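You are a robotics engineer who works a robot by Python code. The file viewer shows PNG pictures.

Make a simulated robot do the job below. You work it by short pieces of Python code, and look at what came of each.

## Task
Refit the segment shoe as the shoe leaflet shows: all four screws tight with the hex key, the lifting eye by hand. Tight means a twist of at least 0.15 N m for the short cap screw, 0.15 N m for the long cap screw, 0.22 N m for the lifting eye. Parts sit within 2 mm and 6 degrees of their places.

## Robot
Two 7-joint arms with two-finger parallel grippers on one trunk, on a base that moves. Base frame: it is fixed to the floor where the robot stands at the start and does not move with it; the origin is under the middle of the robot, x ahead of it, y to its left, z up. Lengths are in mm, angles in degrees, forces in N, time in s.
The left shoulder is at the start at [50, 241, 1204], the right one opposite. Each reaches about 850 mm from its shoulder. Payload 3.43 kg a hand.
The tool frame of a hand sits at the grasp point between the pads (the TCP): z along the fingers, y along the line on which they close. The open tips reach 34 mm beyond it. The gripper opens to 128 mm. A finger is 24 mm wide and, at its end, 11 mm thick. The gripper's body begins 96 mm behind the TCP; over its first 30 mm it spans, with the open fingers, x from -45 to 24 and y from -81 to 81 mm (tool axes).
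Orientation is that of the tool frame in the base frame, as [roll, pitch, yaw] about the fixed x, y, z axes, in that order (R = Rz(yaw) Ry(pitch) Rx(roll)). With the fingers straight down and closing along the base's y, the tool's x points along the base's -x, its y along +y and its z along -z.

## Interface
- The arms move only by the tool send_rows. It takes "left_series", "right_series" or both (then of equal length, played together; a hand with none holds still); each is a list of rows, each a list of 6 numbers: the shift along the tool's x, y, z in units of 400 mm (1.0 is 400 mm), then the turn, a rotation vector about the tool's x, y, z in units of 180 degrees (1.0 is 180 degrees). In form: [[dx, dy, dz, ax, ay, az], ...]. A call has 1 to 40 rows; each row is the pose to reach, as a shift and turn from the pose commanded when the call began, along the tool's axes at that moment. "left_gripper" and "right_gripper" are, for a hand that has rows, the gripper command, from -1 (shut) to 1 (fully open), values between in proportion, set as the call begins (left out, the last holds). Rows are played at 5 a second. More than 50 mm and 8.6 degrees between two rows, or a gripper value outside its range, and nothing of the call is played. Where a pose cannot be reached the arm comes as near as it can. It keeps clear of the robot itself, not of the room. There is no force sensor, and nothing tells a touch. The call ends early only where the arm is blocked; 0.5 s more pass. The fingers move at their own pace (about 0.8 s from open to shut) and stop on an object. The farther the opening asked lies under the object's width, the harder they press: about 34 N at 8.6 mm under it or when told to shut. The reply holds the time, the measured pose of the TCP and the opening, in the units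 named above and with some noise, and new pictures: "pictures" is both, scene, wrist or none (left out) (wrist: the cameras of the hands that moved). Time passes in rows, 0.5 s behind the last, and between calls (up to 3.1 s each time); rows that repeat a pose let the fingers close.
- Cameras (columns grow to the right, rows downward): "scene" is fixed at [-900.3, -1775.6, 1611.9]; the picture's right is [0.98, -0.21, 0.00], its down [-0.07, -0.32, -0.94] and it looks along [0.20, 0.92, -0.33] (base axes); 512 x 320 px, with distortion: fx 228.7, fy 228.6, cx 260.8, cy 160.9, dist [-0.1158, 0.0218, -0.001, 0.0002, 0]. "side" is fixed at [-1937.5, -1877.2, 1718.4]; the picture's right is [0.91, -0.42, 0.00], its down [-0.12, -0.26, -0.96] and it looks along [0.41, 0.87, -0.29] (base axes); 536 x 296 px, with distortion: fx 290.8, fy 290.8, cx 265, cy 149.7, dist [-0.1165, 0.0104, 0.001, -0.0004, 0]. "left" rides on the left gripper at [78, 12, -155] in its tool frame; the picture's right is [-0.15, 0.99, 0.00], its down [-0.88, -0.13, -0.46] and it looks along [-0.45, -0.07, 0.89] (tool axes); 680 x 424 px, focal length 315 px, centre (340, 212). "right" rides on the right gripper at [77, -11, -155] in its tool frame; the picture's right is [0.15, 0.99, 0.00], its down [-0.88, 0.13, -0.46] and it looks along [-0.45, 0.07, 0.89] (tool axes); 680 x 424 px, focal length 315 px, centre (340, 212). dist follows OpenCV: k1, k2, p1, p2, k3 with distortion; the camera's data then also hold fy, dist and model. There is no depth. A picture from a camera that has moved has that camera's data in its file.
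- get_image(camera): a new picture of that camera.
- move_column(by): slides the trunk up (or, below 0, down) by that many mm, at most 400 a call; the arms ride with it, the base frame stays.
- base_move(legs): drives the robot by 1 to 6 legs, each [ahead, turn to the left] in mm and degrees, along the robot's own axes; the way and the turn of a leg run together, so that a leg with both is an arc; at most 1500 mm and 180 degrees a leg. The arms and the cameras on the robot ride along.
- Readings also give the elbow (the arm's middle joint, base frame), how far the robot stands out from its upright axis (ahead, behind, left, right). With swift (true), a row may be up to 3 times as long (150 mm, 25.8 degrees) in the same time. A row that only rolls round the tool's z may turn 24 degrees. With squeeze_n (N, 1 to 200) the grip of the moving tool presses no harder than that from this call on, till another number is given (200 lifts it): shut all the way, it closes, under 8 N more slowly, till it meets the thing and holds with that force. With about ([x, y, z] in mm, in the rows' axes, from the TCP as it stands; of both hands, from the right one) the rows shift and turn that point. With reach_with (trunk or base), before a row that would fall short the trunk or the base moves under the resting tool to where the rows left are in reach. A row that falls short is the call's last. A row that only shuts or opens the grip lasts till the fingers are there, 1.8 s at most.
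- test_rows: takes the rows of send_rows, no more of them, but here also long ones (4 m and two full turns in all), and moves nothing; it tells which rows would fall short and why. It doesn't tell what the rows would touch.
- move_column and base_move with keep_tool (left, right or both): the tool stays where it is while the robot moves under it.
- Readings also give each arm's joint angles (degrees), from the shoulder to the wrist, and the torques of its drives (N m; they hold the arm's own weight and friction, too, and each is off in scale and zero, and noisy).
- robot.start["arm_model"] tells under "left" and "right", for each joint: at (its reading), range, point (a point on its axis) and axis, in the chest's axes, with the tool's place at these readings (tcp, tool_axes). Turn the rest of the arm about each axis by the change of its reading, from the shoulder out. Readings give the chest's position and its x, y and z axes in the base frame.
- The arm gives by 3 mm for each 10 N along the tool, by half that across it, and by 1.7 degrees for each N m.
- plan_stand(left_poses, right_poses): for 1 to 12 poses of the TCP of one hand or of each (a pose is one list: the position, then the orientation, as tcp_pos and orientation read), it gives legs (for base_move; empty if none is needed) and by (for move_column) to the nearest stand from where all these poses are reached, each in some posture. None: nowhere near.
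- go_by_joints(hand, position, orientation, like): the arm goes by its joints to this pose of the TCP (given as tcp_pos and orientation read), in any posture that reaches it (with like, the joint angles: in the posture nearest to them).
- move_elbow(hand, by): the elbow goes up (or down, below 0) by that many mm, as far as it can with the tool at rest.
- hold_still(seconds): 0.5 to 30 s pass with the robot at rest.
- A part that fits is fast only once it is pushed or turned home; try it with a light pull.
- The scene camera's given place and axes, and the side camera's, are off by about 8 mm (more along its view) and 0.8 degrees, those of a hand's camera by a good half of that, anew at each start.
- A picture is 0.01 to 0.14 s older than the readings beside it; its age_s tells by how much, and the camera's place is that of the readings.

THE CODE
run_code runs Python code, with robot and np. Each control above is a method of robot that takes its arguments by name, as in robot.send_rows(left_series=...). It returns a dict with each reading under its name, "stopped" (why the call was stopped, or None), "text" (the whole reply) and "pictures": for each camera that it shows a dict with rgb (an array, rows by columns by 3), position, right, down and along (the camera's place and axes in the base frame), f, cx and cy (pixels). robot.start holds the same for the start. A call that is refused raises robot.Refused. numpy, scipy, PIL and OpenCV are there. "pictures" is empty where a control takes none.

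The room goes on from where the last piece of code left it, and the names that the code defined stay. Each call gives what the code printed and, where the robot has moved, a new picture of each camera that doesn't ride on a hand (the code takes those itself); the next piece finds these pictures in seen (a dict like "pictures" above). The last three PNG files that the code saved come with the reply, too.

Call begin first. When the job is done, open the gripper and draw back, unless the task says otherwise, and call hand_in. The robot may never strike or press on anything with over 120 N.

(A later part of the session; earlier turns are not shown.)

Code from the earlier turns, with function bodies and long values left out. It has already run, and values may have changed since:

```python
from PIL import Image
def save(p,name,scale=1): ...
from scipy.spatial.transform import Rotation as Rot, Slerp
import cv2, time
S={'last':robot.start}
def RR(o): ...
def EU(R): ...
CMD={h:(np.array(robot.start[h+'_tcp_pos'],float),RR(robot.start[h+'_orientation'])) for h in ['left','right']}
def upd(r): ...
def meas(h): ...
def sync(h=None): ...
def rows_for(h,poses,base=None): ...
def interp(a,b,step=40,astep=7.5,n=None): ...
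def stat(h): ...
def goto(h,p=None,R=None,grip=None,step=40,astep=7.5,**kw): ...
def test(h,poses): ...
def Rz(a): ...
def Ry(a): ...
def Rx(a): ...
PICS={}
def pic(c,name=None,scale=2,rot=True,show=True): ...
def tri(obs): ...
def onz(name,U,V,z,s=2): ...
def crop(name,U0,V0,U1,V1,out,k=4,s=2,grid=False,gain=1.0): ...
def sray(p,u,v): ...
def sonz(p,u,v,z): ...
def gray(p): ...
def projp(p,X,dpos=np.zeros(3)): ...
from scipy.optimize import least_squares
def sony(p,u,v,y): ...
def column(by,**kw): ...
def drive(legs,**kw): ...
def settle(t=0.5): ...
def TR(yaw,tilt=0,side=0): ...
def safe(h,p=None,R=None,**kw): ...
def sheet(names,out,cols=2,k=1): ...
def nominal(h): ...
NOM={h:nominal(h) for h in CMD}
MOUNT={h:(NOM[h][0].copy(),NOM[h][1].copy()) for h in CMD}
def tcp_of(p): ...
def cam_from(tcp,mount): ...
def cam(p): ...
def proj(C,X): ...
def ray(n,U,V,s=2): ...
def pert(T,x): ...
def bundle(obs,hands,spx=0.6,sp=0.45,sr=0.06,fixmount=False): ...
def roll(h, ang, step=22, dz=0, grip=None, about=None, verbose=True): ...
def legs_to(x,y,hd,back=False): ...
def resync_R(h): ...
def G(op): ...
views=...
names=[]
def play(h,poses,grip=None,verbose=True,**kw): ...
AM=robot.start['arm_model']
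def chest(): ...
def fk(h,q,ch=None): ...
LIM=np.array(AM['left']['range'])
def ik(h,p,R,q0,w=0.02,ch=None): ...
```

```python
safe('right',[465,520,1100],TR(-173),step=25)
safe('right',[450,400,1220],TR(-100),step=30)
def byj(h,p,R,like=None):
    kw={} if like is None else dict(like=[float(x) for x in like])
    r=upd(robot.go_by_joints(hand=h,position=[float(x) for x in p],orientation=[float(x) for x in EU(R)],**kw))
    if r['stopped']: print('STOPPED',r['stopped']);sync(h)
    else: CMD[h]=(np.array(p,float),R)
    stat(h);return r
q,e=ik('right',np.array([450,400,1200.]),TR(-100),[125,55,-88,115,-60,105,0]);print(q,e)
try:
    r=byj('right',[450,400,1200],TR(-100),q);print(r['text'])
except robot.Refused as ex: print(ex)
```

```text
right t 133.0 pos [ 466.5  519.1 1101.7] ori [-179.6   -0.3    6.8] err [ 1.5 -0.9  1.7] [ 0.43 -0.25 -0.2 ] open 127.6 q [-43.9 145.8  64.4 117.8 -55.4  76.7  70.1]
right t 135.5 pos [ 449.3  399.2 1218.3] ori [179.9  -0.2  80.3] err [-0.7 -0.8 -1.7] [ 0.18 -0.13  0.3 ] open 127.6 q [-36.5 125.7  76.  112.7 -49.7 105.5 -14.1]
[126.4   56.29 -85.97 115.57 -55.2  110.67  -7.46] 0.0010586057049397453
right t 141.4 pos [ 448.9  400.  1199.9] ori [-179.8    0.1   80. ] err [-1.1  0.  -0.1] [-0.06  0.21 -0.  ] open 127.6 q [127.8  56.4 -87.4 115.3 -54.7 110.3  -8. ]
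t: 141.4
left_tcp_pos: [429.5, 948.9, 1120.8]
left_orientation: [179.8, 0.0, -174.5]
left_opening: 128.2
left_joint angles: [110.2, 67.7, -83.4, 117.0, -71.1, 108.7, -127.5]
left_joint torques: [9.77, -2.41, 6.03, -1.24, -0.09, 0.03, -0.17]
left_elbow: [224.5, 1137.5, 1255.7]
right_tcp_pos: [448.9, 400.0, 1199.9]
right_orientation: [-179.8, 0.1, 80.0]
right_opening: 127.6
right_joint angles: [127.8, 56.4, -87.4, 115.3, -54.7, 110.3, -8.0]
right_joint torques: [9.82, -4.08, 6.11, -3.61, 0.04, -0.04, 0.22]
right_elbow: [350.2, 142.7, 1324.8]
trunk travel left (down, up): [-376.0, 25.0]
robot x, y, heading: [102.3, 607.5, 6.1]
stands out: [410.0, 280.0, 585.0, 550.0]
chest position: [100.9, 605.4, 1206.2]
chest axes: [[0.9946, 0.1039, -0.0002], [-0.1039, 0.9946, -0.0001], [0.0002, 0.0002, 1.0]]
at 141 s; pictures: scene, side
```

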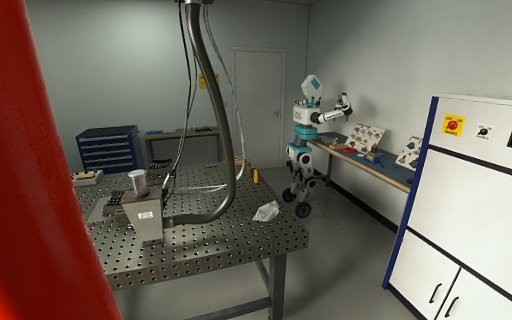

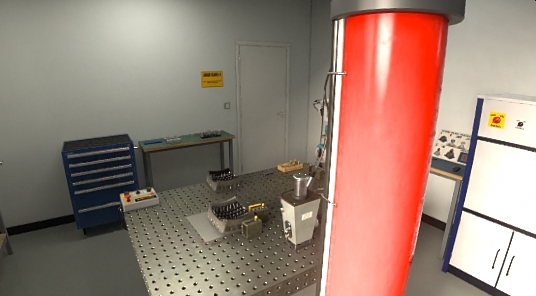

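```python
safe('right',[470,420,1140],TR(7))
sync('left')
drive(legs_to(55,715,7))
safe('left',[400,1050,1150],TR(7))
names=[]
safe('right',[460,650,1060],TR(7))
for i,(p,R) in enumerate(views):
    resync_R('right')
    if not safe('right',p,R,verbose=False): continue
    settle(); pic('right','B%d'%i,show=False); names.append('B%d'%i); print(i,np.array(S['last']['right_joint angles']))
sheet(names,'s1',3,0.7)
```

```text
right t 144.8 pos [ 470.3  420.9 1139.7] ori [-179.7    0.1 -172.8] err [ 0.3  0.9 -0.3] [-0.29 -0.14  0.2 ] open 127.6 q [ 113.5   54.4  -82.3  118.8  -64.5  106.3 -112.3]
robot [56.6, 722.4, 1.9] stands [409.0, 280.0, 585.0, 545.0] chest [56.8, 718.8, 1204.1]
left t 155.9 pos [ 408.2 1037.5 1120. ] ori [ 179.9    0.1 -178.5] err [0. 0. 0.] [-0.1 -0.   0.2] open 128.2 q [ 110.1   67.7  -83.1  117.   -71.   108.8 -127.5]
right t 155.9 pos [ 411.7  507.6 1140.4] ori [ 180.     0.1 -176.8] err [ 0.37  0.88 -0.3 ] [ 0.01 -0.1   0.4 ] open 127.6 q [ 113.2   54.7  -81.9  118.9  -64.4  106.3 -112.3]
left t 156.6 pos [ 401.  1050.3 1148. ] ori [-179.9    0.2 -172.8] err [ 1.   0.3 -2. ] [-0.07 -0.21  0.2 ] open 128.2 q [ 113.    68.5  -81.   114.9  -68.4  113.2 -123.1]
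right t 158.3 pos [ 458.5  649.8 1060.4] ori [-179.9    0.3 -172.8] err [-1.5 -0.2  0.4] [-0.06 -0.31  0.2 ] open 127.6 q [ 103.9   28.7  -88.6  107.2  -76.1   94.1 -106.2]
0 [  95.6   19.5  -95.   102.2  -85.1   85.6 -103.1]
1 [ 102.3   21.6  -99.7  130.4 -112.1   85.9  -74. ]
2 [  94.     8.9  -92.    68.1  -67.9  103.  -123.9]
3 [  94.6   19.5  -94.1  102.1  -86.2   86.5 -145.5]
4 [ 95.2  19.3 -94.8 102.  -85.6  85.8 -57.8]
5 [ 97.4  18.9 -97.2 101.8 -84.   84.  -13.1]
6 [ 86.2  45.2 -87.2 112.8 -77.9  64.8 -30.9]
7 [ 98.5  18.8 -97.7 102.  -83.1  83.6  32. ]
8 [ 99.5  18.8 -98.8 101.8 -82.2  82.6  76.5]
9 [ 91.4  40.4 -90.3 111.4 -76.8  64.9  63.2]
10 [ 100.6   18.7 -100.3  102.1  -81.6   81.5  121.9]
11 [ 102.8   18.4 -103.   102.4  -80.2   78.7  166.7]
at 185 s; pictures: scene, side, s1.png
```

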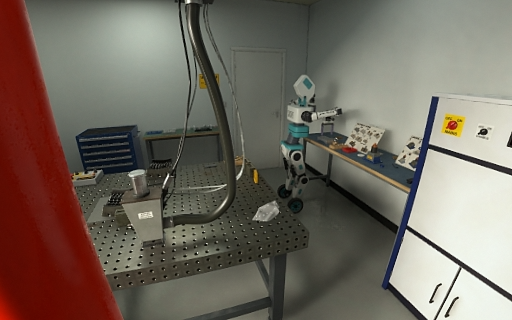

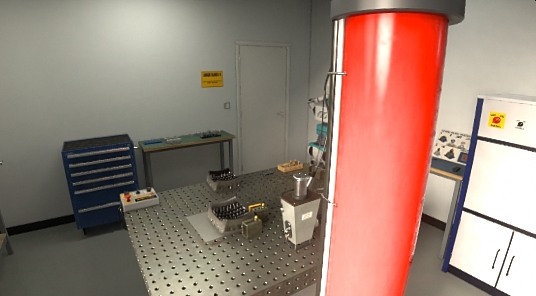

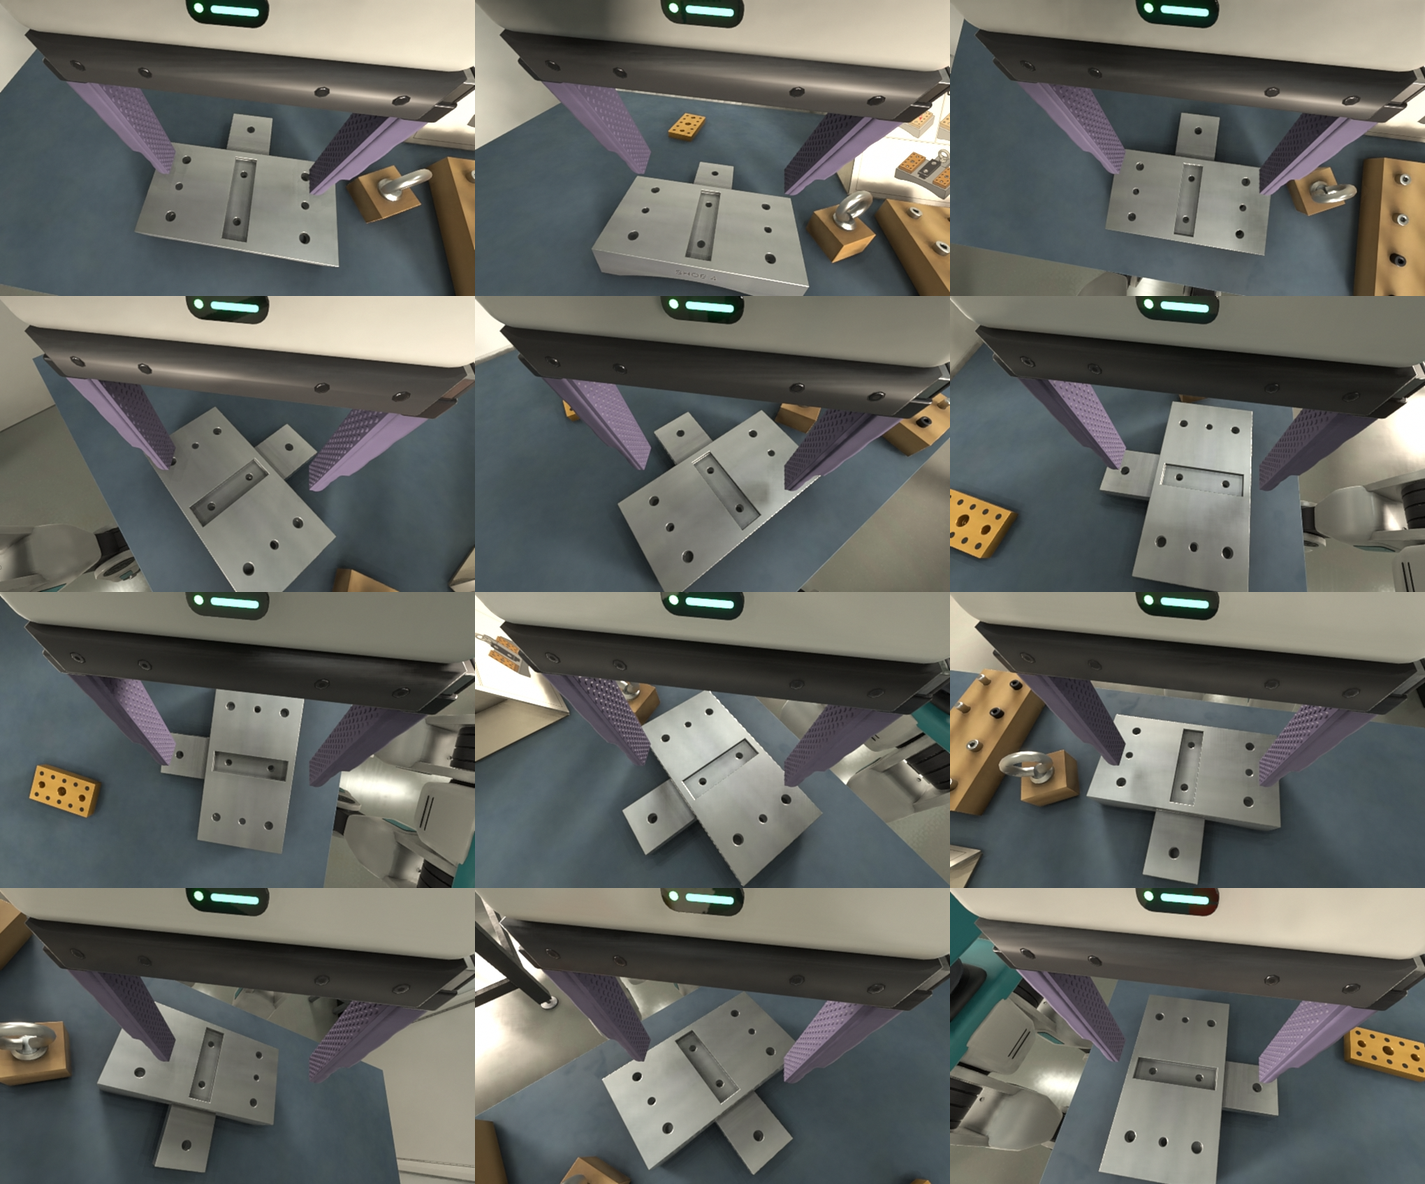

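```python
safe('right',[460,680,1060],TR(-263))
roll('right',-180)
safe('right',[430,420,1100],TR(-83))
lviews=[([465,705,975],TR(7)),([440,705,1000],TR(7,28)),([500,705,1010],TR(7,-22)),([465,705,975],TR(-20)),([465,705,975],TR(52)),([465,705,975],TR(97)),([465,735,990],TR(97,-30)),([465,705,975],TR(142)),([465,705,975],TR(187)),([465,715,1000],TR(187,0,28)),([465,705,975],TR(232)),([465,705,975],TR(277))]
safe('left',[450,780,1060],TR(7))
namesL=[]
for i,(p,R) in enumerate(lviews):
    resync_R('left')
    if not safe('left',p,R,verbose=False): continue
    settle(); pic('left','C%d'%i,show=False); namesL.append('C%d'%i); print(i,np.array(S['last']['left_joint angles']))
def img(n):
    p=PICS[n] if isinstance(n,str) else n
    return np.ascontiguousarray(p['rgb'][::-1,::-1])
def ortho(n,c,yaw,w,h,res=5,out=None,C=None):
    # picture up = direction yaw, centred on 3D point c
    ex=Rz(yaw)@[0,-1,0];ey=Rz(yaw)@[-1,0,0]
    a,b=np.meshgrid((np.arange(int(w*res))+.5)/res-w/2,(np.arange(int(h*res))+.5)/res-h/2)
    X=np.array(c)+a[...,None]*ex+b[...,None]*ey
    uv=proj(C or cam(n),X.reshape(-1,3)).reshape(*a.shape,2).astype(np.float32)-.5
    o=cv2.remap(img(n),uv[...,0],uv[...,1],cv2.INTER_CUBIC)
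    if out: Image.fromarray(o).save(out+'.png')
    return o
def U07(n,i,u,v): return (n,(u-476*(i%3))/.7,(v-296*(i//3))/.7,1)
h1=tri([U07('B0',0,171,216),U07('B1',1,634,235),U07('B5',5,1228,552),U07('B8',8,1250,746),U07('B11',11,1130,1136) if 0 else U07('B4',4,688,556)])
h2=tri([U07('B0',0,305,238),U07('B1',1,770,258),U07('B5',5,1235,430),U07('B8',8,1137,731),U07('B11',11,1130,1136)])
h3=tri([U07('B0',0,187,160),U07('B1',1,655,190),U07('B5',5,1161,541),U07('B8',8,1249,801)])
h4=tri([U07('B0',0,251,129),U07('B1',1,715,173),U07('B5',5,1125,470),U07('B8',8,1174,852)])
h5=tri([U07('B0',0,237,221),U07('B1',1,701,243),U07('B5',5,1226,484),U07('B8',8,1191,744)])
print(h1,h2,h3,h4,h5,sep='\n')
ortho('B0',[475,705,h1[0][2]],6.5,240,200,5,'o1');
```

```text
right t 185.6 pos [ 460.5  679.5 1062.4] ori [-179.7    0.3  -83.1] err [ 0.5 -0.5  2.4] [ 0.33 -0.26 -0.1 ] open 127.6 q [110.8  22.9 -96.3 103.5 -71.2  87.3 164.2]
right t 188.3 pos [ 460.5  680.9 1059.4] ori [179.9  -0.2  97.4] err [ 0.5  0.9 -0.6] [ 0.21 -0.07  0.4 ] open 127.6 q [ 99.1  22.7 -83.7 103.5 -79.7  97.4 -13.5]
right t 190.2 pos [ 429.6  420.2 1098.8] ori [179.7  -0.3  97. ] err [-0.4  0.2 -1.2] [ 0.33 -0.26 -0.  ] open 127.6 q [101.6  69.1 -76.7 118.6 -74.2 108.5 -42.4]
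left t 192.3 pos [ 450.9  778.5 1058.4] ori [ 179.9   -0.3 -172.9] err [ 0.9 -1.5 -1.6] [0.06 0.31 0.1 ] open 128.2 q [103.1  22.4 -88.7 104.1 -76.6  93.2 -92.5]
0 [ 96.1   8.6 -95.3  93.1 -84.5  85.1 -90.8]
1 [ 105.6    4.2 -100.9  115.9 -105.3   87.1  -61.8]
2 [  92.8    0.4  -89.9   59.   -67.7  101.  -114.3]
3 [  95.5    8.3  -94.7   92.9  -84.7   86.2 -117.7]
4 [ 96.5   8.6 -96.   93.  -83.5  84.6 -45.9]
5 [ 99.2   8.4 -98.5  93.6 -81.5  82.2  -1. ]
6 [ 90.   35.8 -91.2 113.  -86.   59.6  -8.9]
7 [ 98.8   8.2 -98.5  92.7 -81.3  82.3  43.2]
8 [ 100.3    8.3 -100.2   93.3  -80.2   80.5   88.4]
9 [ 95.7  30.9 -94.4 111.  -83.6  59.2  84.3]
10 [ 102.5    7.6 -101.8   93.   -77.8   79.6  132.8]
11 [ 117.3    2.5 -118.6   93.2  -60.9   64.3  171.9]
(array([412.62, 759.85, 904.7 ]), array([1.14, 1.08, 1.68, 2.24, 0.88]))
(array([428.53, 625.81, 905.08]), array([1.36, 1.4 , 3.19, 2.04, 2.  ]))
(array([475.72, 767.89, 904.26]), array([1.15, 2.06, 2.44, 1.92]))
(array([541.48, 707.38, 895.55]), array([1.15, 1.98, 2.51, 2.47]))
(array([426.63, 693.39, 900.47]), array([1.26, 1.78, 2.2 , 3.06]))
at 218 s; pictures: scene, side, o1.png
```

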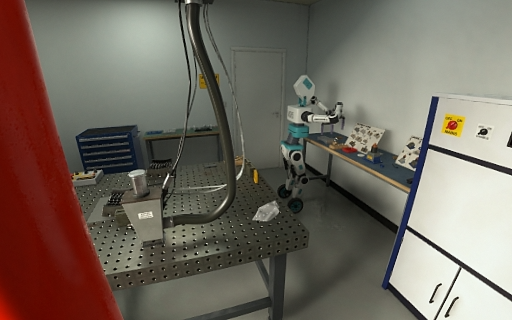

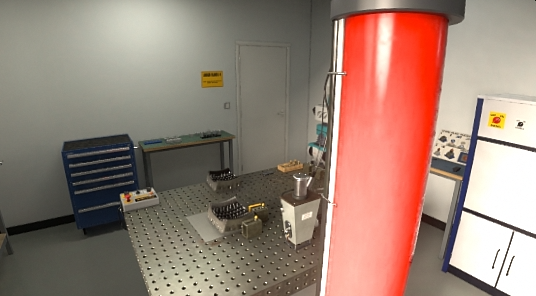

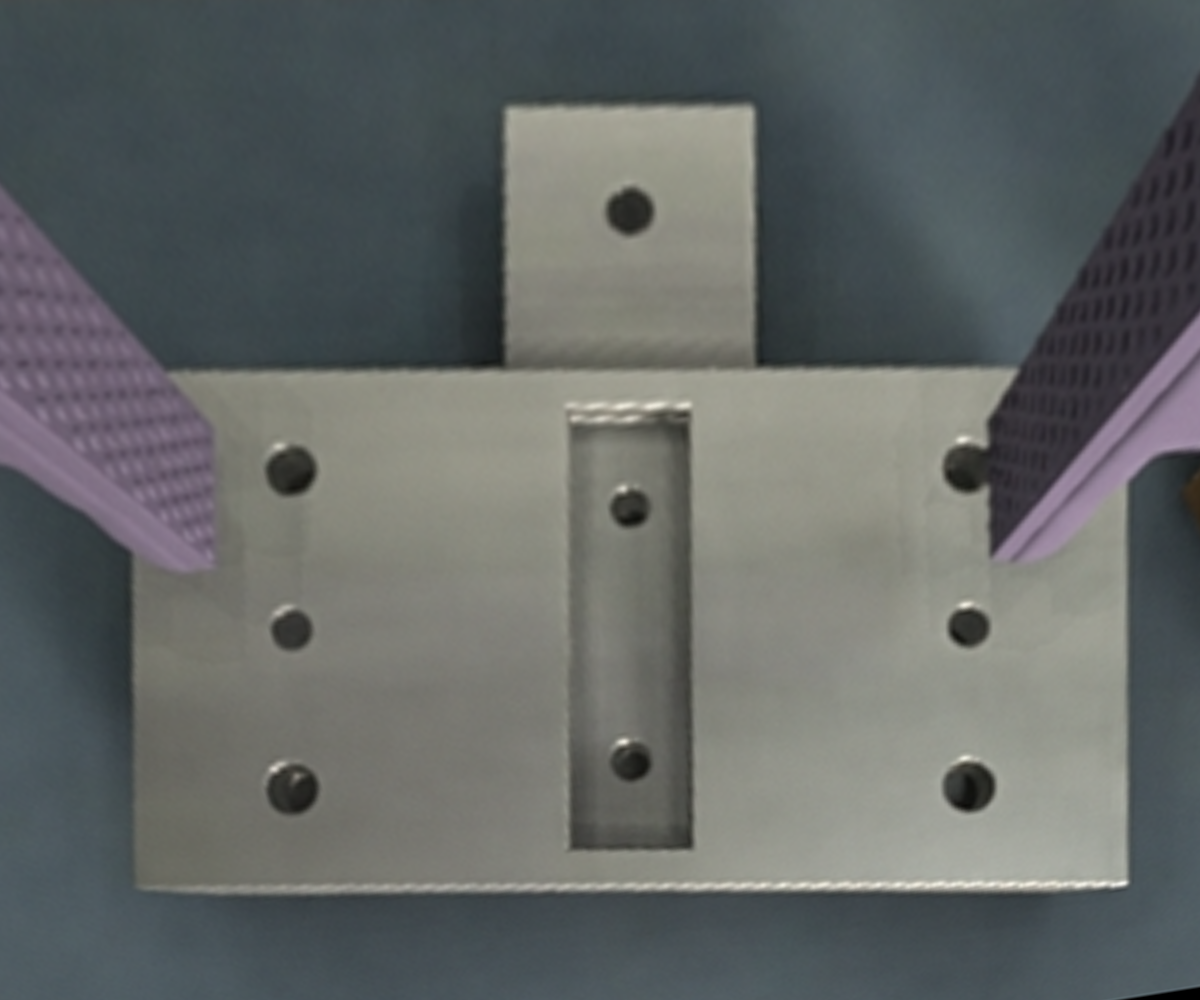

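```python
from scipy.ndimage import map_coordinates, gaussian_filter
def hull_mask(m,C,pts,dil=0):
    uv=proj(C,np.array(pts,float)); cv2.fillConvexPoly(m,cv2.convexHull(np.round(uv-.5).astype(np.int32)),1)
def gmask(p,op=None,extra=None):
    h=p['cam'];op=p.get('op',128) if op is None else op
    m=np.zeros((424,680),np.uint8);C=MOUNT[h]
    for s in (1,-1):
        hull_mask(m,C,[(x*w,s*(op/2+t),z) for x in(1,-1) for z,w,tt in((34.5,10,11),(15,12.5,13),(-90,14,26)) for t in (0,tt)])
    poly=[(0,0),(680,0),(680,150),(625,178),(100,120),(55,90),(30,45),(0,22)] if h=='right' else [(0,0),(680,0),(650,35),(600,100),(40,165),(0,140)]
    cv2.fillPoly(m,[np.array(poly,np.int32)],1)
    if extra is not None:
        for e in extra: hull_mask(m,C,e)
    return cv2.dilate(m,np.ones((7,7),np.uint8))>0
def circ(c,r,n=20):
    a=np.arange(n)*2*np.pi/n; d=np.c_[np.cos(a),np.sin(a),0*a]
    return np.array(c)+r*d, np.c_[-d[:,1],d[:,0],0*a]
def line(a,b,n):
    a=np.array(a,float);b=np.array(b,float);t=(np.arange(n)+.5)/n
    return a+t[:,None]*(b-a), np.tile((b-a)/np.linalg.norm(b-a),(n,1))
def cat(L): return np.vstack([l[0] for l in L]),np.vstack([l[1] for l in L]),np.concatenate([np.full(len(l[0]),i) for i,l in enumerate(L)])
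SP=dict(hy=68,hx=32,rp=5.2,rs=4.2,kx=26,kz=-6,ex=90,ez=-11,re=5,L=100,W=52,sl=45,sw=12.5,lw=26.5,lx=112)
def shoe_model(s):
    L=[circ((a*s['hx'],b*s['hy'],-.3),s['rp']) for a in(1,-1) for b in(1,-1)]
    L+=[circ((0,b*s['hy'],-.3),s['rs']) for b in (1,-1)]
    L+=[circ((a*s['kx'],0,s['kz']-.3),s['rs']) for a in (1,-1)]+[circ((s['ex'],0,s['ez']-.3),s['re'])]
    W,l=s['W'],s['L']
    L+=[line((-W,-l,0),(-W,l,0),30),line((W,-l,0),(W,-35,0),12),line((W,35,0),(W,l,0),12),line((-W,l,0),(W,l,0),20),line((-W,-l,0),(W,-l,0),20)]
    L+=[line((-s['sl']+3,b*s['sw'],0),(s['sl']-3,b*s['sw'],0),10) for b in(1,-1)]
    L+=[line((70,b*s['lw'],s['ez']),(s['lx'],b*s['lw'],s['ez']),8) for b in(1,-1)]+[line((s['lx'],-s['lw'],s['ez']),(s['lx'],s['lw'],s['ez']),10)]
    return cat(L)
def find_edges(p,C,X,T,rng,mask=None,thr=3.0,pol=None,chan=None):
    I=img(p).astype(float); g=gaussian_filter(I.mean(2) if chan is None else I@np.array(chan,float),0.5)
    uv=proj(C,X);t=proj(C,X+0.1*T)-uv;t/=np.linalg.norm(t,axis=1)[:,None];n=np.c_[-t[:,1],t[:,0]]
    s=np.arange(-rng-1,rng+1.01,0.25)
    Q=uv[:,None,:]+s[None,:,None]*n[:,None,:]
    prof=sum(map_coordinates(g,[Q[...,1]+k*t[:,None,1]-.5,Q[...,0]+k*t[:,None,0]-.5],order=3,mode='nearest') for k in(-.7,0,.7))/3
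    d=(prof[:,4:]-prof[:,:-4]); sc=s[2:-2]
    a=np.abs(d) if pol is None else np.where(np.asarray(pol)[:,None]==0,np.abs(d),d*np.asarray(pol)[:,None])
    k=np.argmax(a*(1-0.25*(sc/max(rng,1))**2),1).clip(1,len(sc)-2);i=np.arange(len(k))
    for _ in range(2): k=(k+(a[i,k+1]>a[i,k]).astype(int)-(a[i,k-1]>a[i,k]).astype(int)).clip(1,len(sc)-2)
    y0,y1,y2=a[i,k-1],a[i,k],a[i,k+1]
    off=sc[k]+0.25*np.clip(0.5*(y0-y2)/(y0-2*y1+y2-1e-9),-1,1)
    E=uv+off[:,None]*n
    ok=(y1>thr)&(np.abs(off)<=rng)&(E[:,0]>3)&(E[:,0]<677)&(E[:,1]>3)&(E[:,1]<421)
    if mask is not None:
        for Z in (E,uv): ok&=~mask[Z[:,1].astype(int).clip(0,423),Z[:,0].astype(int).clip(0,679)]
    return E,n,ok
def xf(T,X): return T[0]+np.atleast_2d(X)@T[1].T
SHOE=(np.array([452.2,696.8,904.7]),Rz(6.8))
allv=names+namesL
def calib(allv,rng,free):
    global SHOE
    X,T,gid=shoe_model(SP);ED={}
    for n in allv:
        p=PICS[n];ED[n]=find_edges(p,cam(p),xf(SHOE,X),T@SHOE[1].T,rng,gmask(p),pol=np.where(gid<9,1,0))
    T0=[tcp_of(PICS[n]) for n in allv];hs=['left','right'];nf=len(free)
    def un(x):
        M={h:pert(NOM[h][:2],x[6*i:6*i+6]) for i,h in enumerate(hs)}
        s=dict(SP);s.update({k:SP[k]+x[18+i] for i,k in enumerate(free)})
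        return M,pert(SHOE,x[12:18]),s,x[18+nf:].reshape(-1,6)
    def f(x,det=False):
        M,Sh,s,dT=un(x);Xw=xf(Sh,shoe_model(s)[0]);r=[]
        for i,n in enumerate(allv):
            E,nn,ok=ED[n];r.append(((proj(cam_from(pert(T0[i],dT[i]),M[PICS[n]['cam']]),Xw)-E)*nn).sum(1)[ok])
        r=np.concatenate(r)
        if det: return r
        c=0.3*max(1,rng/2); r=np.sign(r)*c*np.sqrt(np.log1p((r/c)**2))
        return np.r_[r/0.6,(dT/[.5,.5,.5,.06,.06,.06]).ravel(),(x[:12].reshape(-1,6)/[5,5,5,.6,.6,.6]).ravel(),x[18:18+nf]/5]
    x0=np.zeros(18+nf+6*len(allv))
    for i,h in enumerate(hs): x0[6*i:6*i+6]=np.r_[MOUNT[h][0]-NOM[h][0],np.degrees(Rot.from_matrix(MOUNT[h][1]@NOM[h][1].T).as_rotvec())]
    s=least_squares(f,x0,max_nfev=12)
    M,SHOE,sp,dT=un(s.x);MOUNT.update(M);SP.update(sp)
    for i,n in enumerate(allv): PICS[n]['fit']=pert(T0[i],dT[i])
    r=f(s.x,True);cov=np.linalg.inv(s.jac.T@s.jac)
    print(rng,len(r),'mad',np.median(abs(r)).round(3),'mount',s.x[:12],'shoe',SHOE[0],EU(SHOE[1]),'dT',dT.std(0))
    return np.sqrt(np.diag(cov))[:18],dT
t0=time.time()
calib(allv,7,[]);calib(allv,4,['kz','ez','ex','lx','lw']);calib(allv,2.5,list(SP));sd,dT=calib(allv,1.5,list(SP))
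print(sd,{k:round(v,2) for k,v in SP.items()},time.time()-t0)
print(dT)
def overlay(n,Xs,out,box=None,k=4,C=None,col=(255,0,0),rad=1,gain=1):
    p=PICS[n] if isinstance(n,str) else n
    uv=proj(C or cam(p),Xs)
    if box is None: box=(uv[:,0].min()-15,uv[:,1].min()-15,uv[:,0].max()+15,uv[:,1].max()+15)
    box=(int(max(0,box[0])),int(max(0,box[1])),int(min(680,box[2])),int(min(424,box[3])))
    I=cv2.resize(img(p)[box[1]:box[3],box[0]:box[2]],None,fx=k,fy=k,interpolation=cv2.INTER_CUBIC)
    if gain!=1: I=(255*(I/255.)**(1/gain)).astype(np.uint8)
    for u,v in uv: cv2.circle(I,(int(((u-box[0])*k-.5)*16),int(((v-box[1])*k-.5)*16)),int(rad*16),col,-1,cv2.LINE_AA,4)
    if out: Image.fromarray(I).save(out+'.png')
    return I
overlay('C0',xf(SHOE,shoe_model(SP)[0]),'o1');
```

```text
7 6695 mad 0.617 mount [-0.47 -3.97  0.06 -0.19 -0.49  0.17 -2.91  1.96 -4.36 -0.24 -0.24  0.17] shoe [451.51 696.71 904.33] [ 0.05 -0.38  6.58] dT [0.54 0.44 0.44 0.02 0.04 0.03]
4 7049 mad 0.26 mount [-0.82 -4.65  0.54 -0.29 -0.43  0.09 -2.85  1.8  -4.09 -0.26 -0.26  0.11] shoe [451.43 696.67 903.91] [ 0.04 -0.15  6.65] dT [0.49 0.44 0.35 0.01 0.02 0.02]
2.5 7049 mad 0.261 mount [-0.81 -4.72  1.36 -0.31 -0.5   0.11 -2.88  1.74 -3.29 -0.29 -0.31  0.13] shoe [451.48 696.69 904.09] [ 0.05 -0.18  6.63] dT [0.48 0.43 0.32 0.02 0.02 0.03]
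1.5 7051 mad 0.125 mount [-0.84 -4.73  1.46 -0.31 -0.5   0.11 -2.91  1.75 -3.2  -0.29 -0.31  0.14] shoe [451.49 696.7  904.1 ] [ 0.05 -0.18  6.62] dT [0.48 0.43 0.32 0.01 0.02 0.02]
[0.5  0.28 1.27 0.04 0.04 0.11 0.5  0.29 1.29 0.04 0.04 0.11 0.14 0.12 0.46 0.03 0.04 0.11] {'hy': np.float64(67.77), 'hx': np.float64(31.93), 'rp': np.float64(4.98), 'rs': np.float64(3.92), 'kx': np.float64(25.9), 'kz': np.float64(-4.65), 'ex': np.float64(89.83), 'ez': np.float64(-10.19), 're': np.float64(4.89), 'L': np.float64(99.48), 'W': np.float64(51.9), 'sl': np.float64(44.96), 'sw': np.float64(12.35), 'lw': np.float64(25.97), 'lx': np.float64(111.79)} 40.90565466880798
[[ 1.14  0.15  0.36  0.01 -0.03  0.  ]
 [ 0.04  0.06 -0.16 -0.01 -0.03 -0.  ]
 [-0.57 -0.11  0.18 -0.01  0.03 -0.01]
 [-0.07 -0.83 -0.23 -0.03 -0.   -0.02]
 [ 0.27  0.03  0.55 -0.   -0.03  0.05]
 [-0.5  -0.53 -0.64  0.    0.   -0.  ]
 [-0.77  0.37 -0.11  0.02  0.02 -0.01]
 [-0.07  0.18 -0.05  0.01  0.    0.  ]
 [-0.46 -0.02  0.13  0.01  0.01 -0.  ]
 [ 0.21 -0.95  0.13 -0.02  0.01  0.  ]
 [-0.32  0.19  0.03  0.    0.02  0.02]
 [-0.84 -0.84 -0.18 -0.03  0.02 -0.01]
 [-0.1   0.32 -0.47  0.02 -0.   -0.01]
 [ 0.02  0.17  0.91  0.   -0.03 -0.02]
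 [ 0.05  0.07  0.11  0.01  0.01  0.04]
 [ 0.68 -0.08  0.1   0.01 -0.04  0.04]
 [ 0.12  0.45  0.07  0.    0.   -0.02]
 [-0.3   0.24 -0.15 -0.01  0.01 -0.01]
 [ 0.15 -0.22 -0.41 -0.   -0.    0.02]
 [ 0.75 -0.13 -0.15 -0.02  0.01 -0.02]
 [-0.45  0.16  0.09  0.02  0.01 -0.  ]
 [ 0.49  0.46  0.05  0.01  0.    0.03]
 [ 0.51  0.92  0.15  0.02 -0.01 -0.06]
 [ 0.   -0.04 -0.32  0.    0.    0.01]]
at 218 s; pictures: o1.png
```

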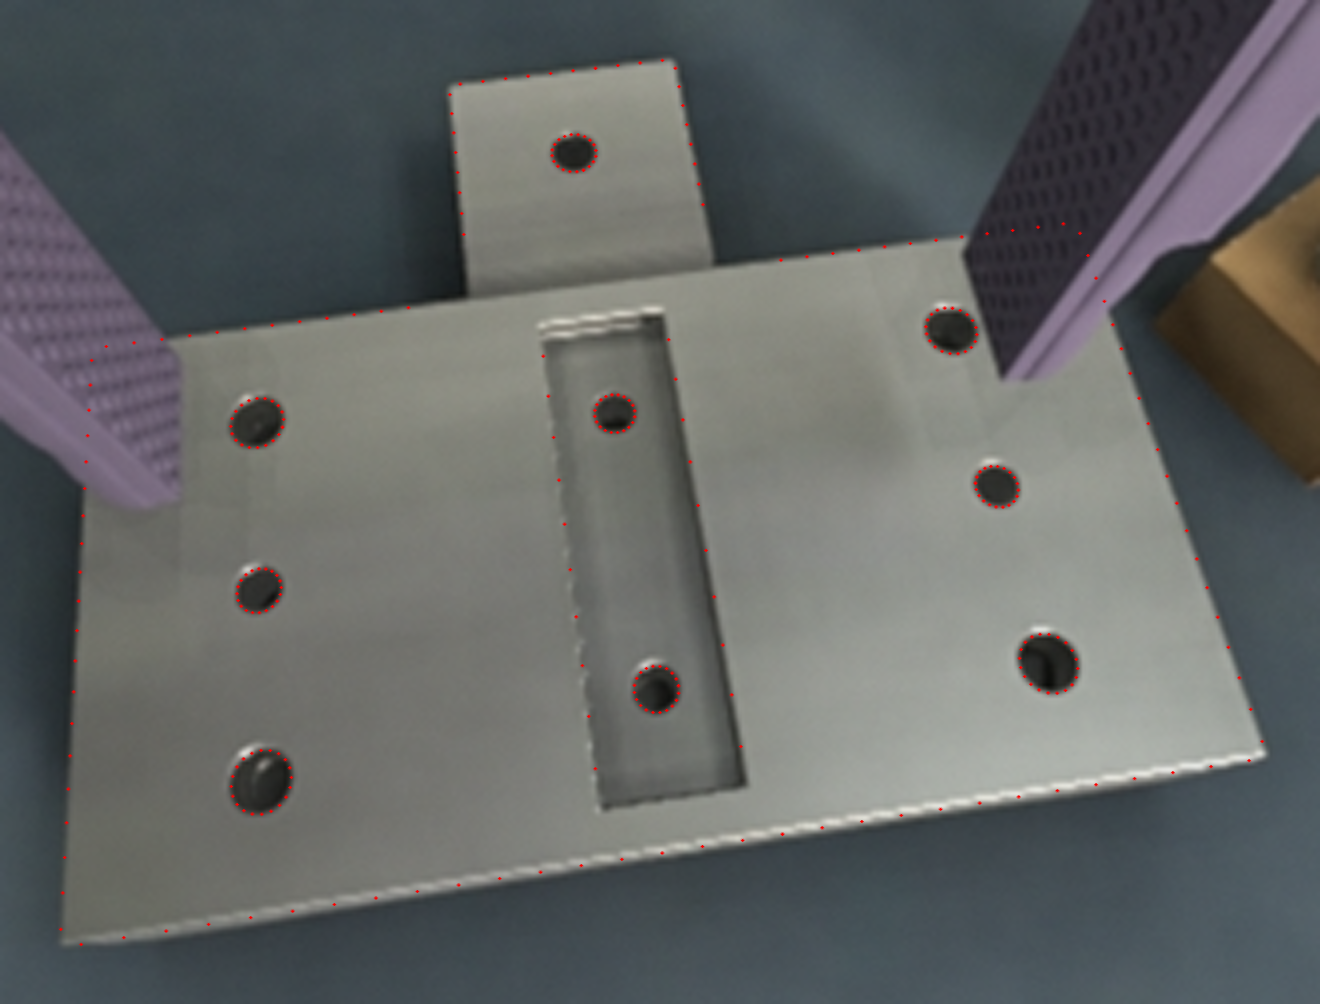

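```python
SP.update(hy=68,hx=32,kx=26,ex=90,hz=-.5)
def shoe_model(s):
    hz=s['hz']
    L=[circ((a*s['hx'],b*s['hy'],hz),s['rp']) for a in(1,-1) for b in(1,-1)]
    L+=[circ((0,b*s['hy'],hz),s['rs']) for b in (1,-1)]
    L+=[circ((a*s['kx'],0,s['kz']+hz),s['rs']) for a in (1,-1)]+[circ((s['ex'],0,s['ez']+hz),s['re'])]
    W,l=s['W'],s['L']
    L+=[line((-W,-l,0),(-W,l,0),30),line((W,-l,0),(W,-35,0),12),line((W,35,0),(W,l,0),12),line((-W,l,0),(W,l,0),20),line((-W,-l,0),(W,-l,0),20)]
    L+=[line((-s['sl']+3,b*s['sw'],0),(s['sl']-3,b*s['sw'],0),10) for b in(1,-1)]
    L+=[line((70,b*s['lw'],s['ez']),(s['lx'],b*s['lw'],s['ez']),8) for b in(1,-1)]+[line((s['lx'],-s['lw'],s['ez']),(s['lx'],s['lw'],s['ez']),10)]
    return cat(L)
fr=[k for k in SP if k not in('hy','hx','kx','ex','sl')]
calib(allv,1.5,fr);sd,dT=calib(allv,1.2,fr);print(sd,{k:round(float(v),2) for k,v in SP.items()})
tips=np.array([(x,s*64,34) for x in(-12,-10,-8,0,8,10,12) for s in(1,-1)]+[(x,s*64,z) for x in(-12,12) for s in (1,-1) for z in(24,14,4,-6)],float)
a=overlay('B2',tips,None,(200,190,490,300),5,C=MOUNT['right'])
b=overlay('C6',tips,None,(190,185,480,295),5,C=MOUNT['left'],gain=1.4)
Image.fromarray(np.vstack([a,b])).save('o1.png')
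```

```text
1.5 7050 mad 0.171 mount [-0.66 -4.69  0.65 -0.31 -0.47  0.12 -2.69  1.75 -4.01 -0.28 -0.3   0.14] shoe [451.45 696.68 903.77] [ 0.05 -0.16  6.62] dT [0.48 0.43 0.34 0.01 0.02 0.02]
1.2 7039 mad 0.113 mount [-0.66 -4.69  0.64 -0.31 -0.47  0.12 -2.68  1.75 -4.02 -0.28 -0.3   0.14] shoe [451.45 696.68 903.77] [ 0.05 -0.16  6.62] dT [0.48 0.43 0.34 0.01 0.02 0.02]
[0.22 0.28 0.42 0.04 0.04 0.11 0.22 0.28 0.42 0.04 0.04 0.11 0.11 0.11 0.4  0.03 0.04 0.11] {'hy': 68.0, 'hx': 32.0, 'rp': 5.0, 'rs': 3.94, 'kx': 26.0, 'kz': -4.88, 'ex': 90.0, 'ez': -10.08, 're': 4.91, 'L': 99.95, 'W': 52.13, 'sl': 44.96, 'sw': 12.42, 'lw': 26.08, 'lx': 112.23, 'hz': 0.13}
at 218 s; pictures: o1.png
```

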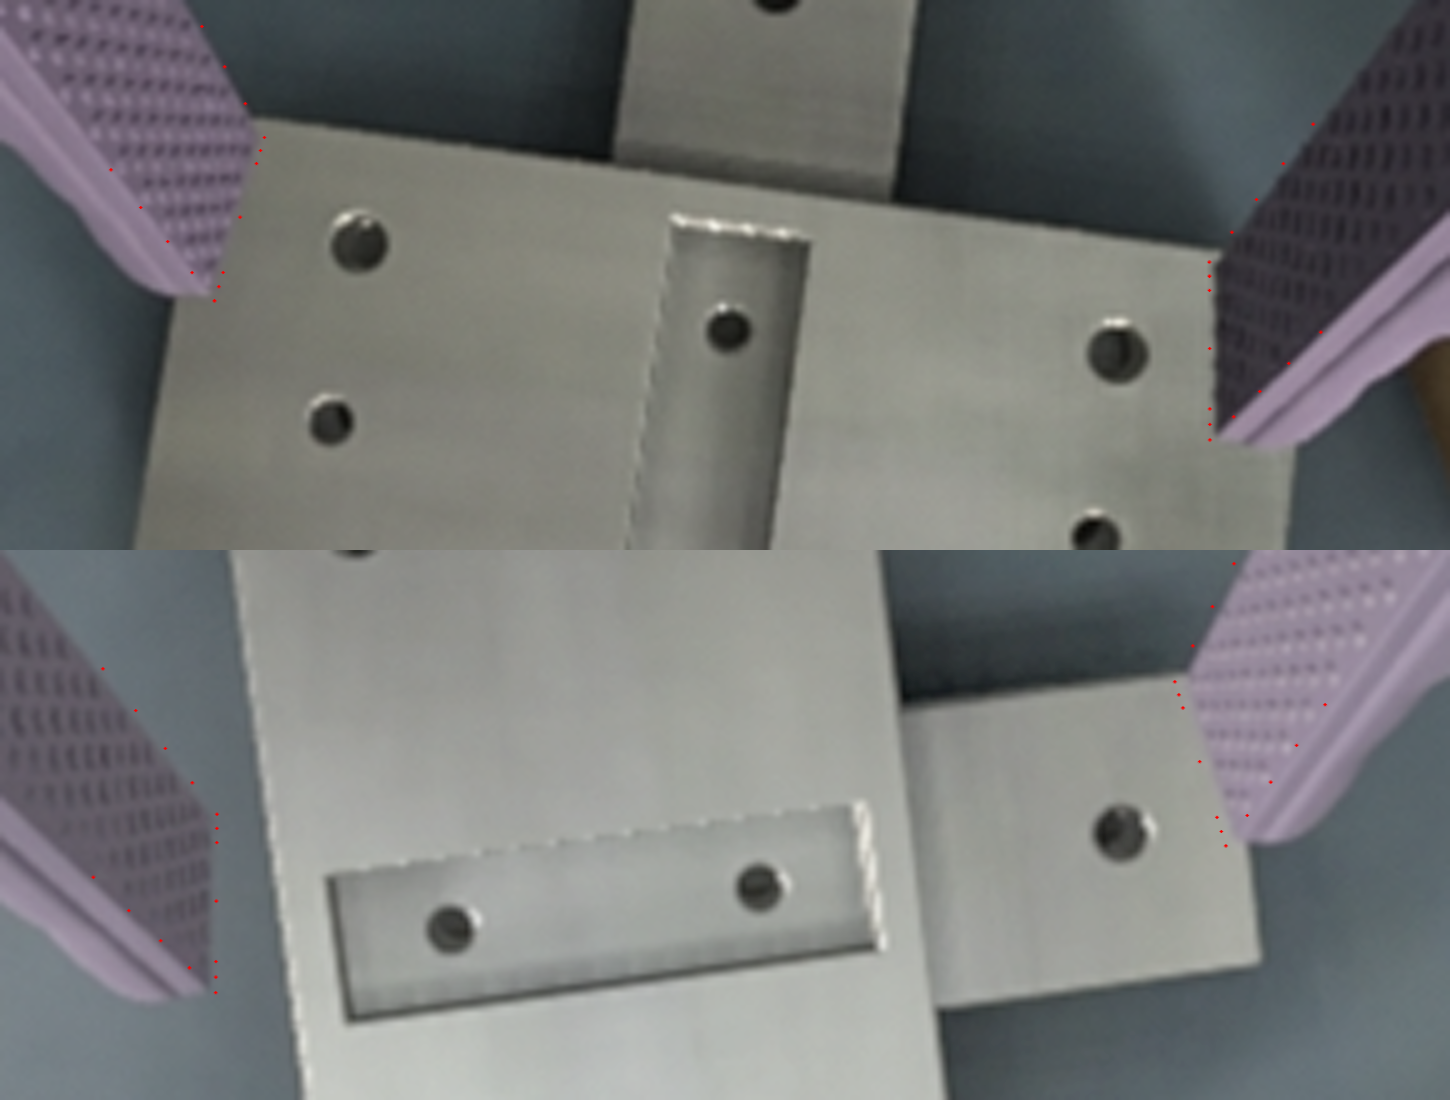

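```python
safe('left',[455,760,1060],TR(270))
roll('left',170)
safe('left',[420,1000,1080],TR(7))
def pic(c,name=None,scale=2,show=True):
    p=robot.get_image(camera=c)['pictures'][c]
    p['tcp']=meas(c);p['cam']=c;p['op']=S['last'][c+'_opening']
    if name:
        PICS[name]=p
        if show: Image.fromarray(img(p)).resize((int(680*scale),int(424*scale)),Image.LANCZOS).save(name+'.png')
    return p
namesD=[]
for i,(p,R) in enumerate([([470,415,965],TR(-83)),([470,415,965],TR(-173)),([470,410,975],TR(-260)),([475,415,965],TR(-128)),([475,415,965],TR(7)),([455,415,975],TR(7,25))]):
    resync_R('right')
    if not safe('right',p,R,verbose=False): continue
    settle(); pic('right','D%d'%i,show=False); namesD.append('D%d'%i); print(i,np.array(S['last']['right_joint angles']))
sheet(namesD,'s1',2,1)
```

```text
left t 218.7 pos [ 458.8  761.5 1062.1] ori [-180.     0.4   89.9] err [3.8 1.5 2.1] [-0.4  0.  -0.1] open 128.2 q [ 125.9   15.1 -113.5  100.   -56.7   73.5  160.8]
left t 220.7 pos [ 458.4  760.6 1060.6] ori [180.    0.  -80.4] err [3.4 0.6 0.6] [-0.   0.  -0.4] open 128.2 q [108.3  18.6 -93.4 100.1 -72.5  89.5  -1.3]
left t 223.9 pos [ 421.7  999.7 1079.4] ori [ 180.    -0.2 -173.2] err [ 1.7 -0.3 -0.6] [-0.02  0.2  -0.2 ] open 128.2 q [ 105.1   62.5  -84.4  118.6  -74.2  103.2 -116.8]
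0 [ 85.7  68.7 -85.6 115.9 -91.3  90.9 -47.9]
1 [ 84.6  68.1 -84.2 115.2 -91.2  91.8  41.9]
2 [ 87.   68.6 -84.4 115.  -89.7  93.1 127.9]
3 [ 83.3  67.6 -83.1 114.4 -92.2  91.5  -3.4]
4 [  81.1   67.5  -81.1  114.4  -93.1   92.  -138.5]
5 [  75.9   85.8  -80.5  138.7 -113.1   71.8 -128.6]
at 243 s; pictures: scene, side, s1.png
```

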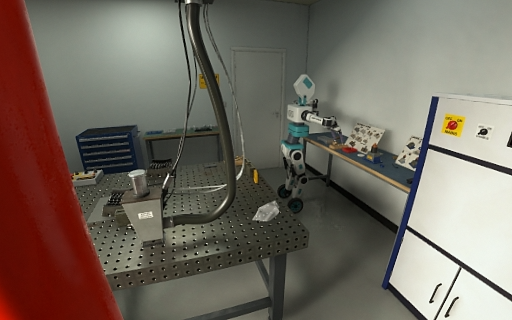

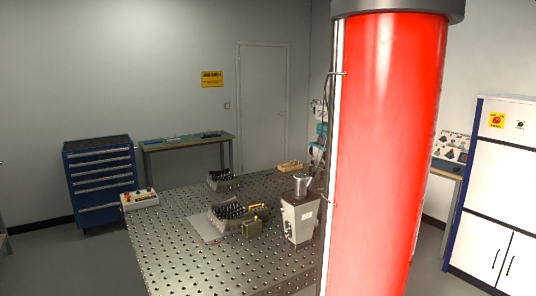

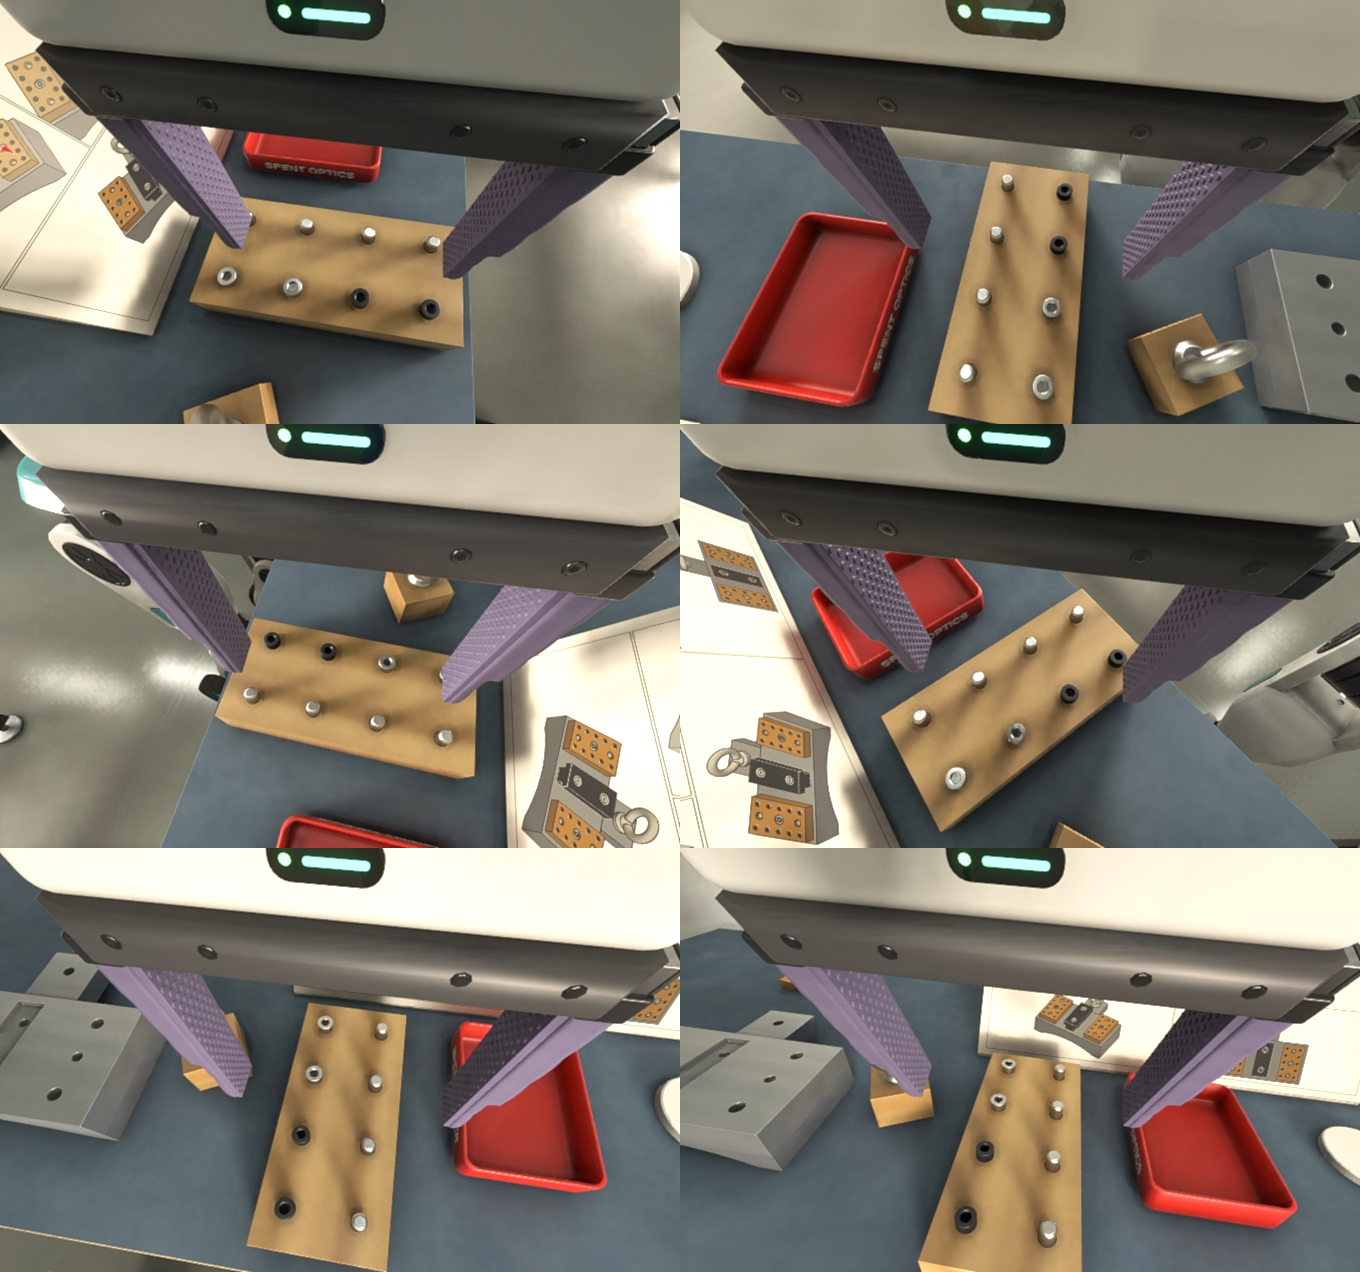

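```python
def cyl_sil(c,r,z0,z1,cc,n=7,ch=0.0,parts='tsb'):
    # silhouette samples of an upright cylinder seen from cc; normals all have one sense (counter-clockwise from above)
    c=np.array([c[0],c[1],0.]);d=np.array(cc)-c;a0=np.arctan2(d[1],d[0]);P=[];T=[]
    dl=np.arccos(min(1,r/max(np.hypot(d[0],d[1]),1e-6)))
    def arc(a,z,rr):
        P.append(np.c_[c[0]+rr*np.cos(a),c[1]+rr*np.sin(a),z+0*a]);T.append(np.c_[-np.sin(a),np.cos(a),0*a])
    t=(np.arange(n)+.5)/n
    if 't' in parts: arc(a0+dl+t*(2*np.pi-2*dl),z1-ch,r)
    if 'b' in parts: arc(a0-dl+t*2*dl,z0,r)
    if 's' in parts:
        for s in(1,-1):
            zz=z0+(z1-ch-z0)*np.array([.25,.5,.75]);a=a0+s*dl
            P.append(np.c_[c[0]+r*np.cos(a)+0*zz,c[1]+r*np.sin(a)+0*zz,zz]);T.append(np.tile([0,0,s*1.],(3,1)))
    return np.vstack(P),np.vstack(T)
def fit_obj(views,model,T0,P,free,rngs=(5,3,1.5),chan=None,dof=(0,1,2,5),pol=None,thr=3,extra=None,verbose=True,sp=.5,usefit=False,prior=5):
    P=dict(P);T=T0;dof=list(dof);ps=[PICS[n] if isinstance(n,str) else n for n in views]
    V0=[p['fit'] if usefit and 'fit' in p else tcp_of(p) for p in ps];dT=np.zeros((len(ps),6));nf=len(free);nd=len(dof)
    ms=[gmask(p,extra=extra) for p in ps]
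    for rng in rngs:
        ED=[];CC=[]
        for i,p in enumerate(ps):
            C=cam_from(pert(V0[i],dT[i]),MOUNT[p['cam']]);cc=T[1].T@(C[0]-T[0]);CC.append(cc)
            X,Tn,g=model(P,cc)
            ED.append(find_edges(p,C,xf(T,X),Tn@T[1].T,rng,ms[i],thr=thr,pol=None if pol is None else pol(g),chan=chan))
        def un(x):
            d=np.zeros(6);d[dof]=x[:nd];s=dict(P);s.update({k:P[k]+x[nd+i] for i,k in enumerate(free)})
            return pert(T,d),s,x[nd+nf:].reshape(-1,6)
        def f(x,det=False):
            Tx,s,d=un(x);r=[]
            for i,p in enumerate(ps):
                E,nn,ok=ED[i];r.append(((proj(cam_from(pert(V0[i],d[i]),MOUNT[p['cam']]),xf(Tx,model(s,CC[i])[0]))-E)*nn).sum(1)[ok])
            r=np.concatenate(r)
            if det: return r
            c=0.35*max(1,rng/1.5); r=np.sign(r)*c*np.sqrt(np.log1p((r/c)**2))
            return np.r_[r/0.6,(d/[sp,sp,sp,.06,.06,.06]).ravel(),x[:nd+nf]/prior]
        s=least_squares(f,np.r_[np.zeros(nd+nf),dT.ravel()],max_nfev=15)
        T,P,dT=un(s.x);r=f(s.x,True)
    for i,p in enumerate(ps): p['fit']=pert(V0[i],dT[i])
    if verbose: print('n',len(r),'mad',np.median(abs(r)).round(2),'pose',T[0],EU(T[1]),{k:round(float(P[k]),2) for k in free})
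    return T,P
BP=dict(L=96,W=44,hp=14,hs=8,rp=5,rs=6.5)
for i in range(4):
    BP.update({'px%d'%i:-72+48*i,'py%d'%i:-22,'sx%d'%i:-72+48*i,'sy%d'%i:22})
PRESENT={'p':[0,1,2,3],'s':[0,1,2,3]}
def block_model(s,cc):
    l,w=s['L'],s['W'];c=[(-l,-w,0),(l,-w,0),(l,w,0),(-l,w,0)];L=[]
    for i,(nx,ny,dd) in enumerate([(0,-1,w),(1,0,l),(0,1,w),(-1,0,l)]):
        z=0 if cc[0]*nx+cc[1]*ny<dd-8 else None
        if z is not None: L.append(line(c[i],c[(i+1)%4],24))
    for i in PRESENT['p']: L.append(cyl_sil((s['px%d'%i],s['py%d'%i]),s['rp'],0,s['hp'],cc,ch=.6))
    for i in PRESENT['s']: L.append(cyl_sil((s['sx%d'%i],s['sy%d'%i]),s['rs'],0,s['hs'],cc,ch=.4))
    return cat(L)
print(tri([('D1',984,295,1)[:1]+(984-680,295,1),('D4',369,1144-848,1),('D0',369,233,1),('D2',313,708-424,1)]))
print(tri([('D1',1059-680,243,1),('D4',301,1134-848,1),('D0',360,297,1),('D2',328,650-424,1)]))
BLK=(np.array([475,418,895.]),Rz(6.5))
WOOD=(1,0,-1)
BLK,BP=fit_obj(namesD,block_model,BLK,BP,['hp'],rngs=(6,4),chan=WOOD)
BLK,BP=fit_obj(namesD,block_model,BLK,BP,list(BP),rngs=(3,2,1.5),chan=WOOD)
n='D2';overlay(n,xf(BLK,block_model(BP,BLK[1].T@(cam(n)[0]-BLK[0]))[0]),'o1',k=5);
```

```text
(array([464.77, 389.77, 877.18]), array([29.99,  4.49, 13.64, 15.95]))
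(array([448.46, 439.34, 901.34]), array([0.47, 0.19, 0.69, 0.23]))
n 1299 mad 0.98 pose [474.96 417.98 895.53] [0.   0.   6.11] {'hp': 12.17}
n 1293 mad 0.17 pose [475.25 417.76 893.86] [0.   0.   6.08] {'L': 96.54, 'W': 44.36, 'hp': 9.78, 'hs': 8.29, 'rp': 5.43, 'rs': 6.29, 'px0': -72.22, 'py0': -23.99, 'sx0': -72.17, 'sy0': 24.13, 'px1': -24.09, 'py1': -24.02, 'sx1': -23.99, 'sy1': 24.12, 'px2': 24.13, 'py2': -24.02, 'sx2': 24.17, 'sy2': 24.15, 'px3': 72.02, 'py3': -23.9, 'sx3': 72.66, 'sy3': 24.11}
at 243 s; pictures: o1.png
```

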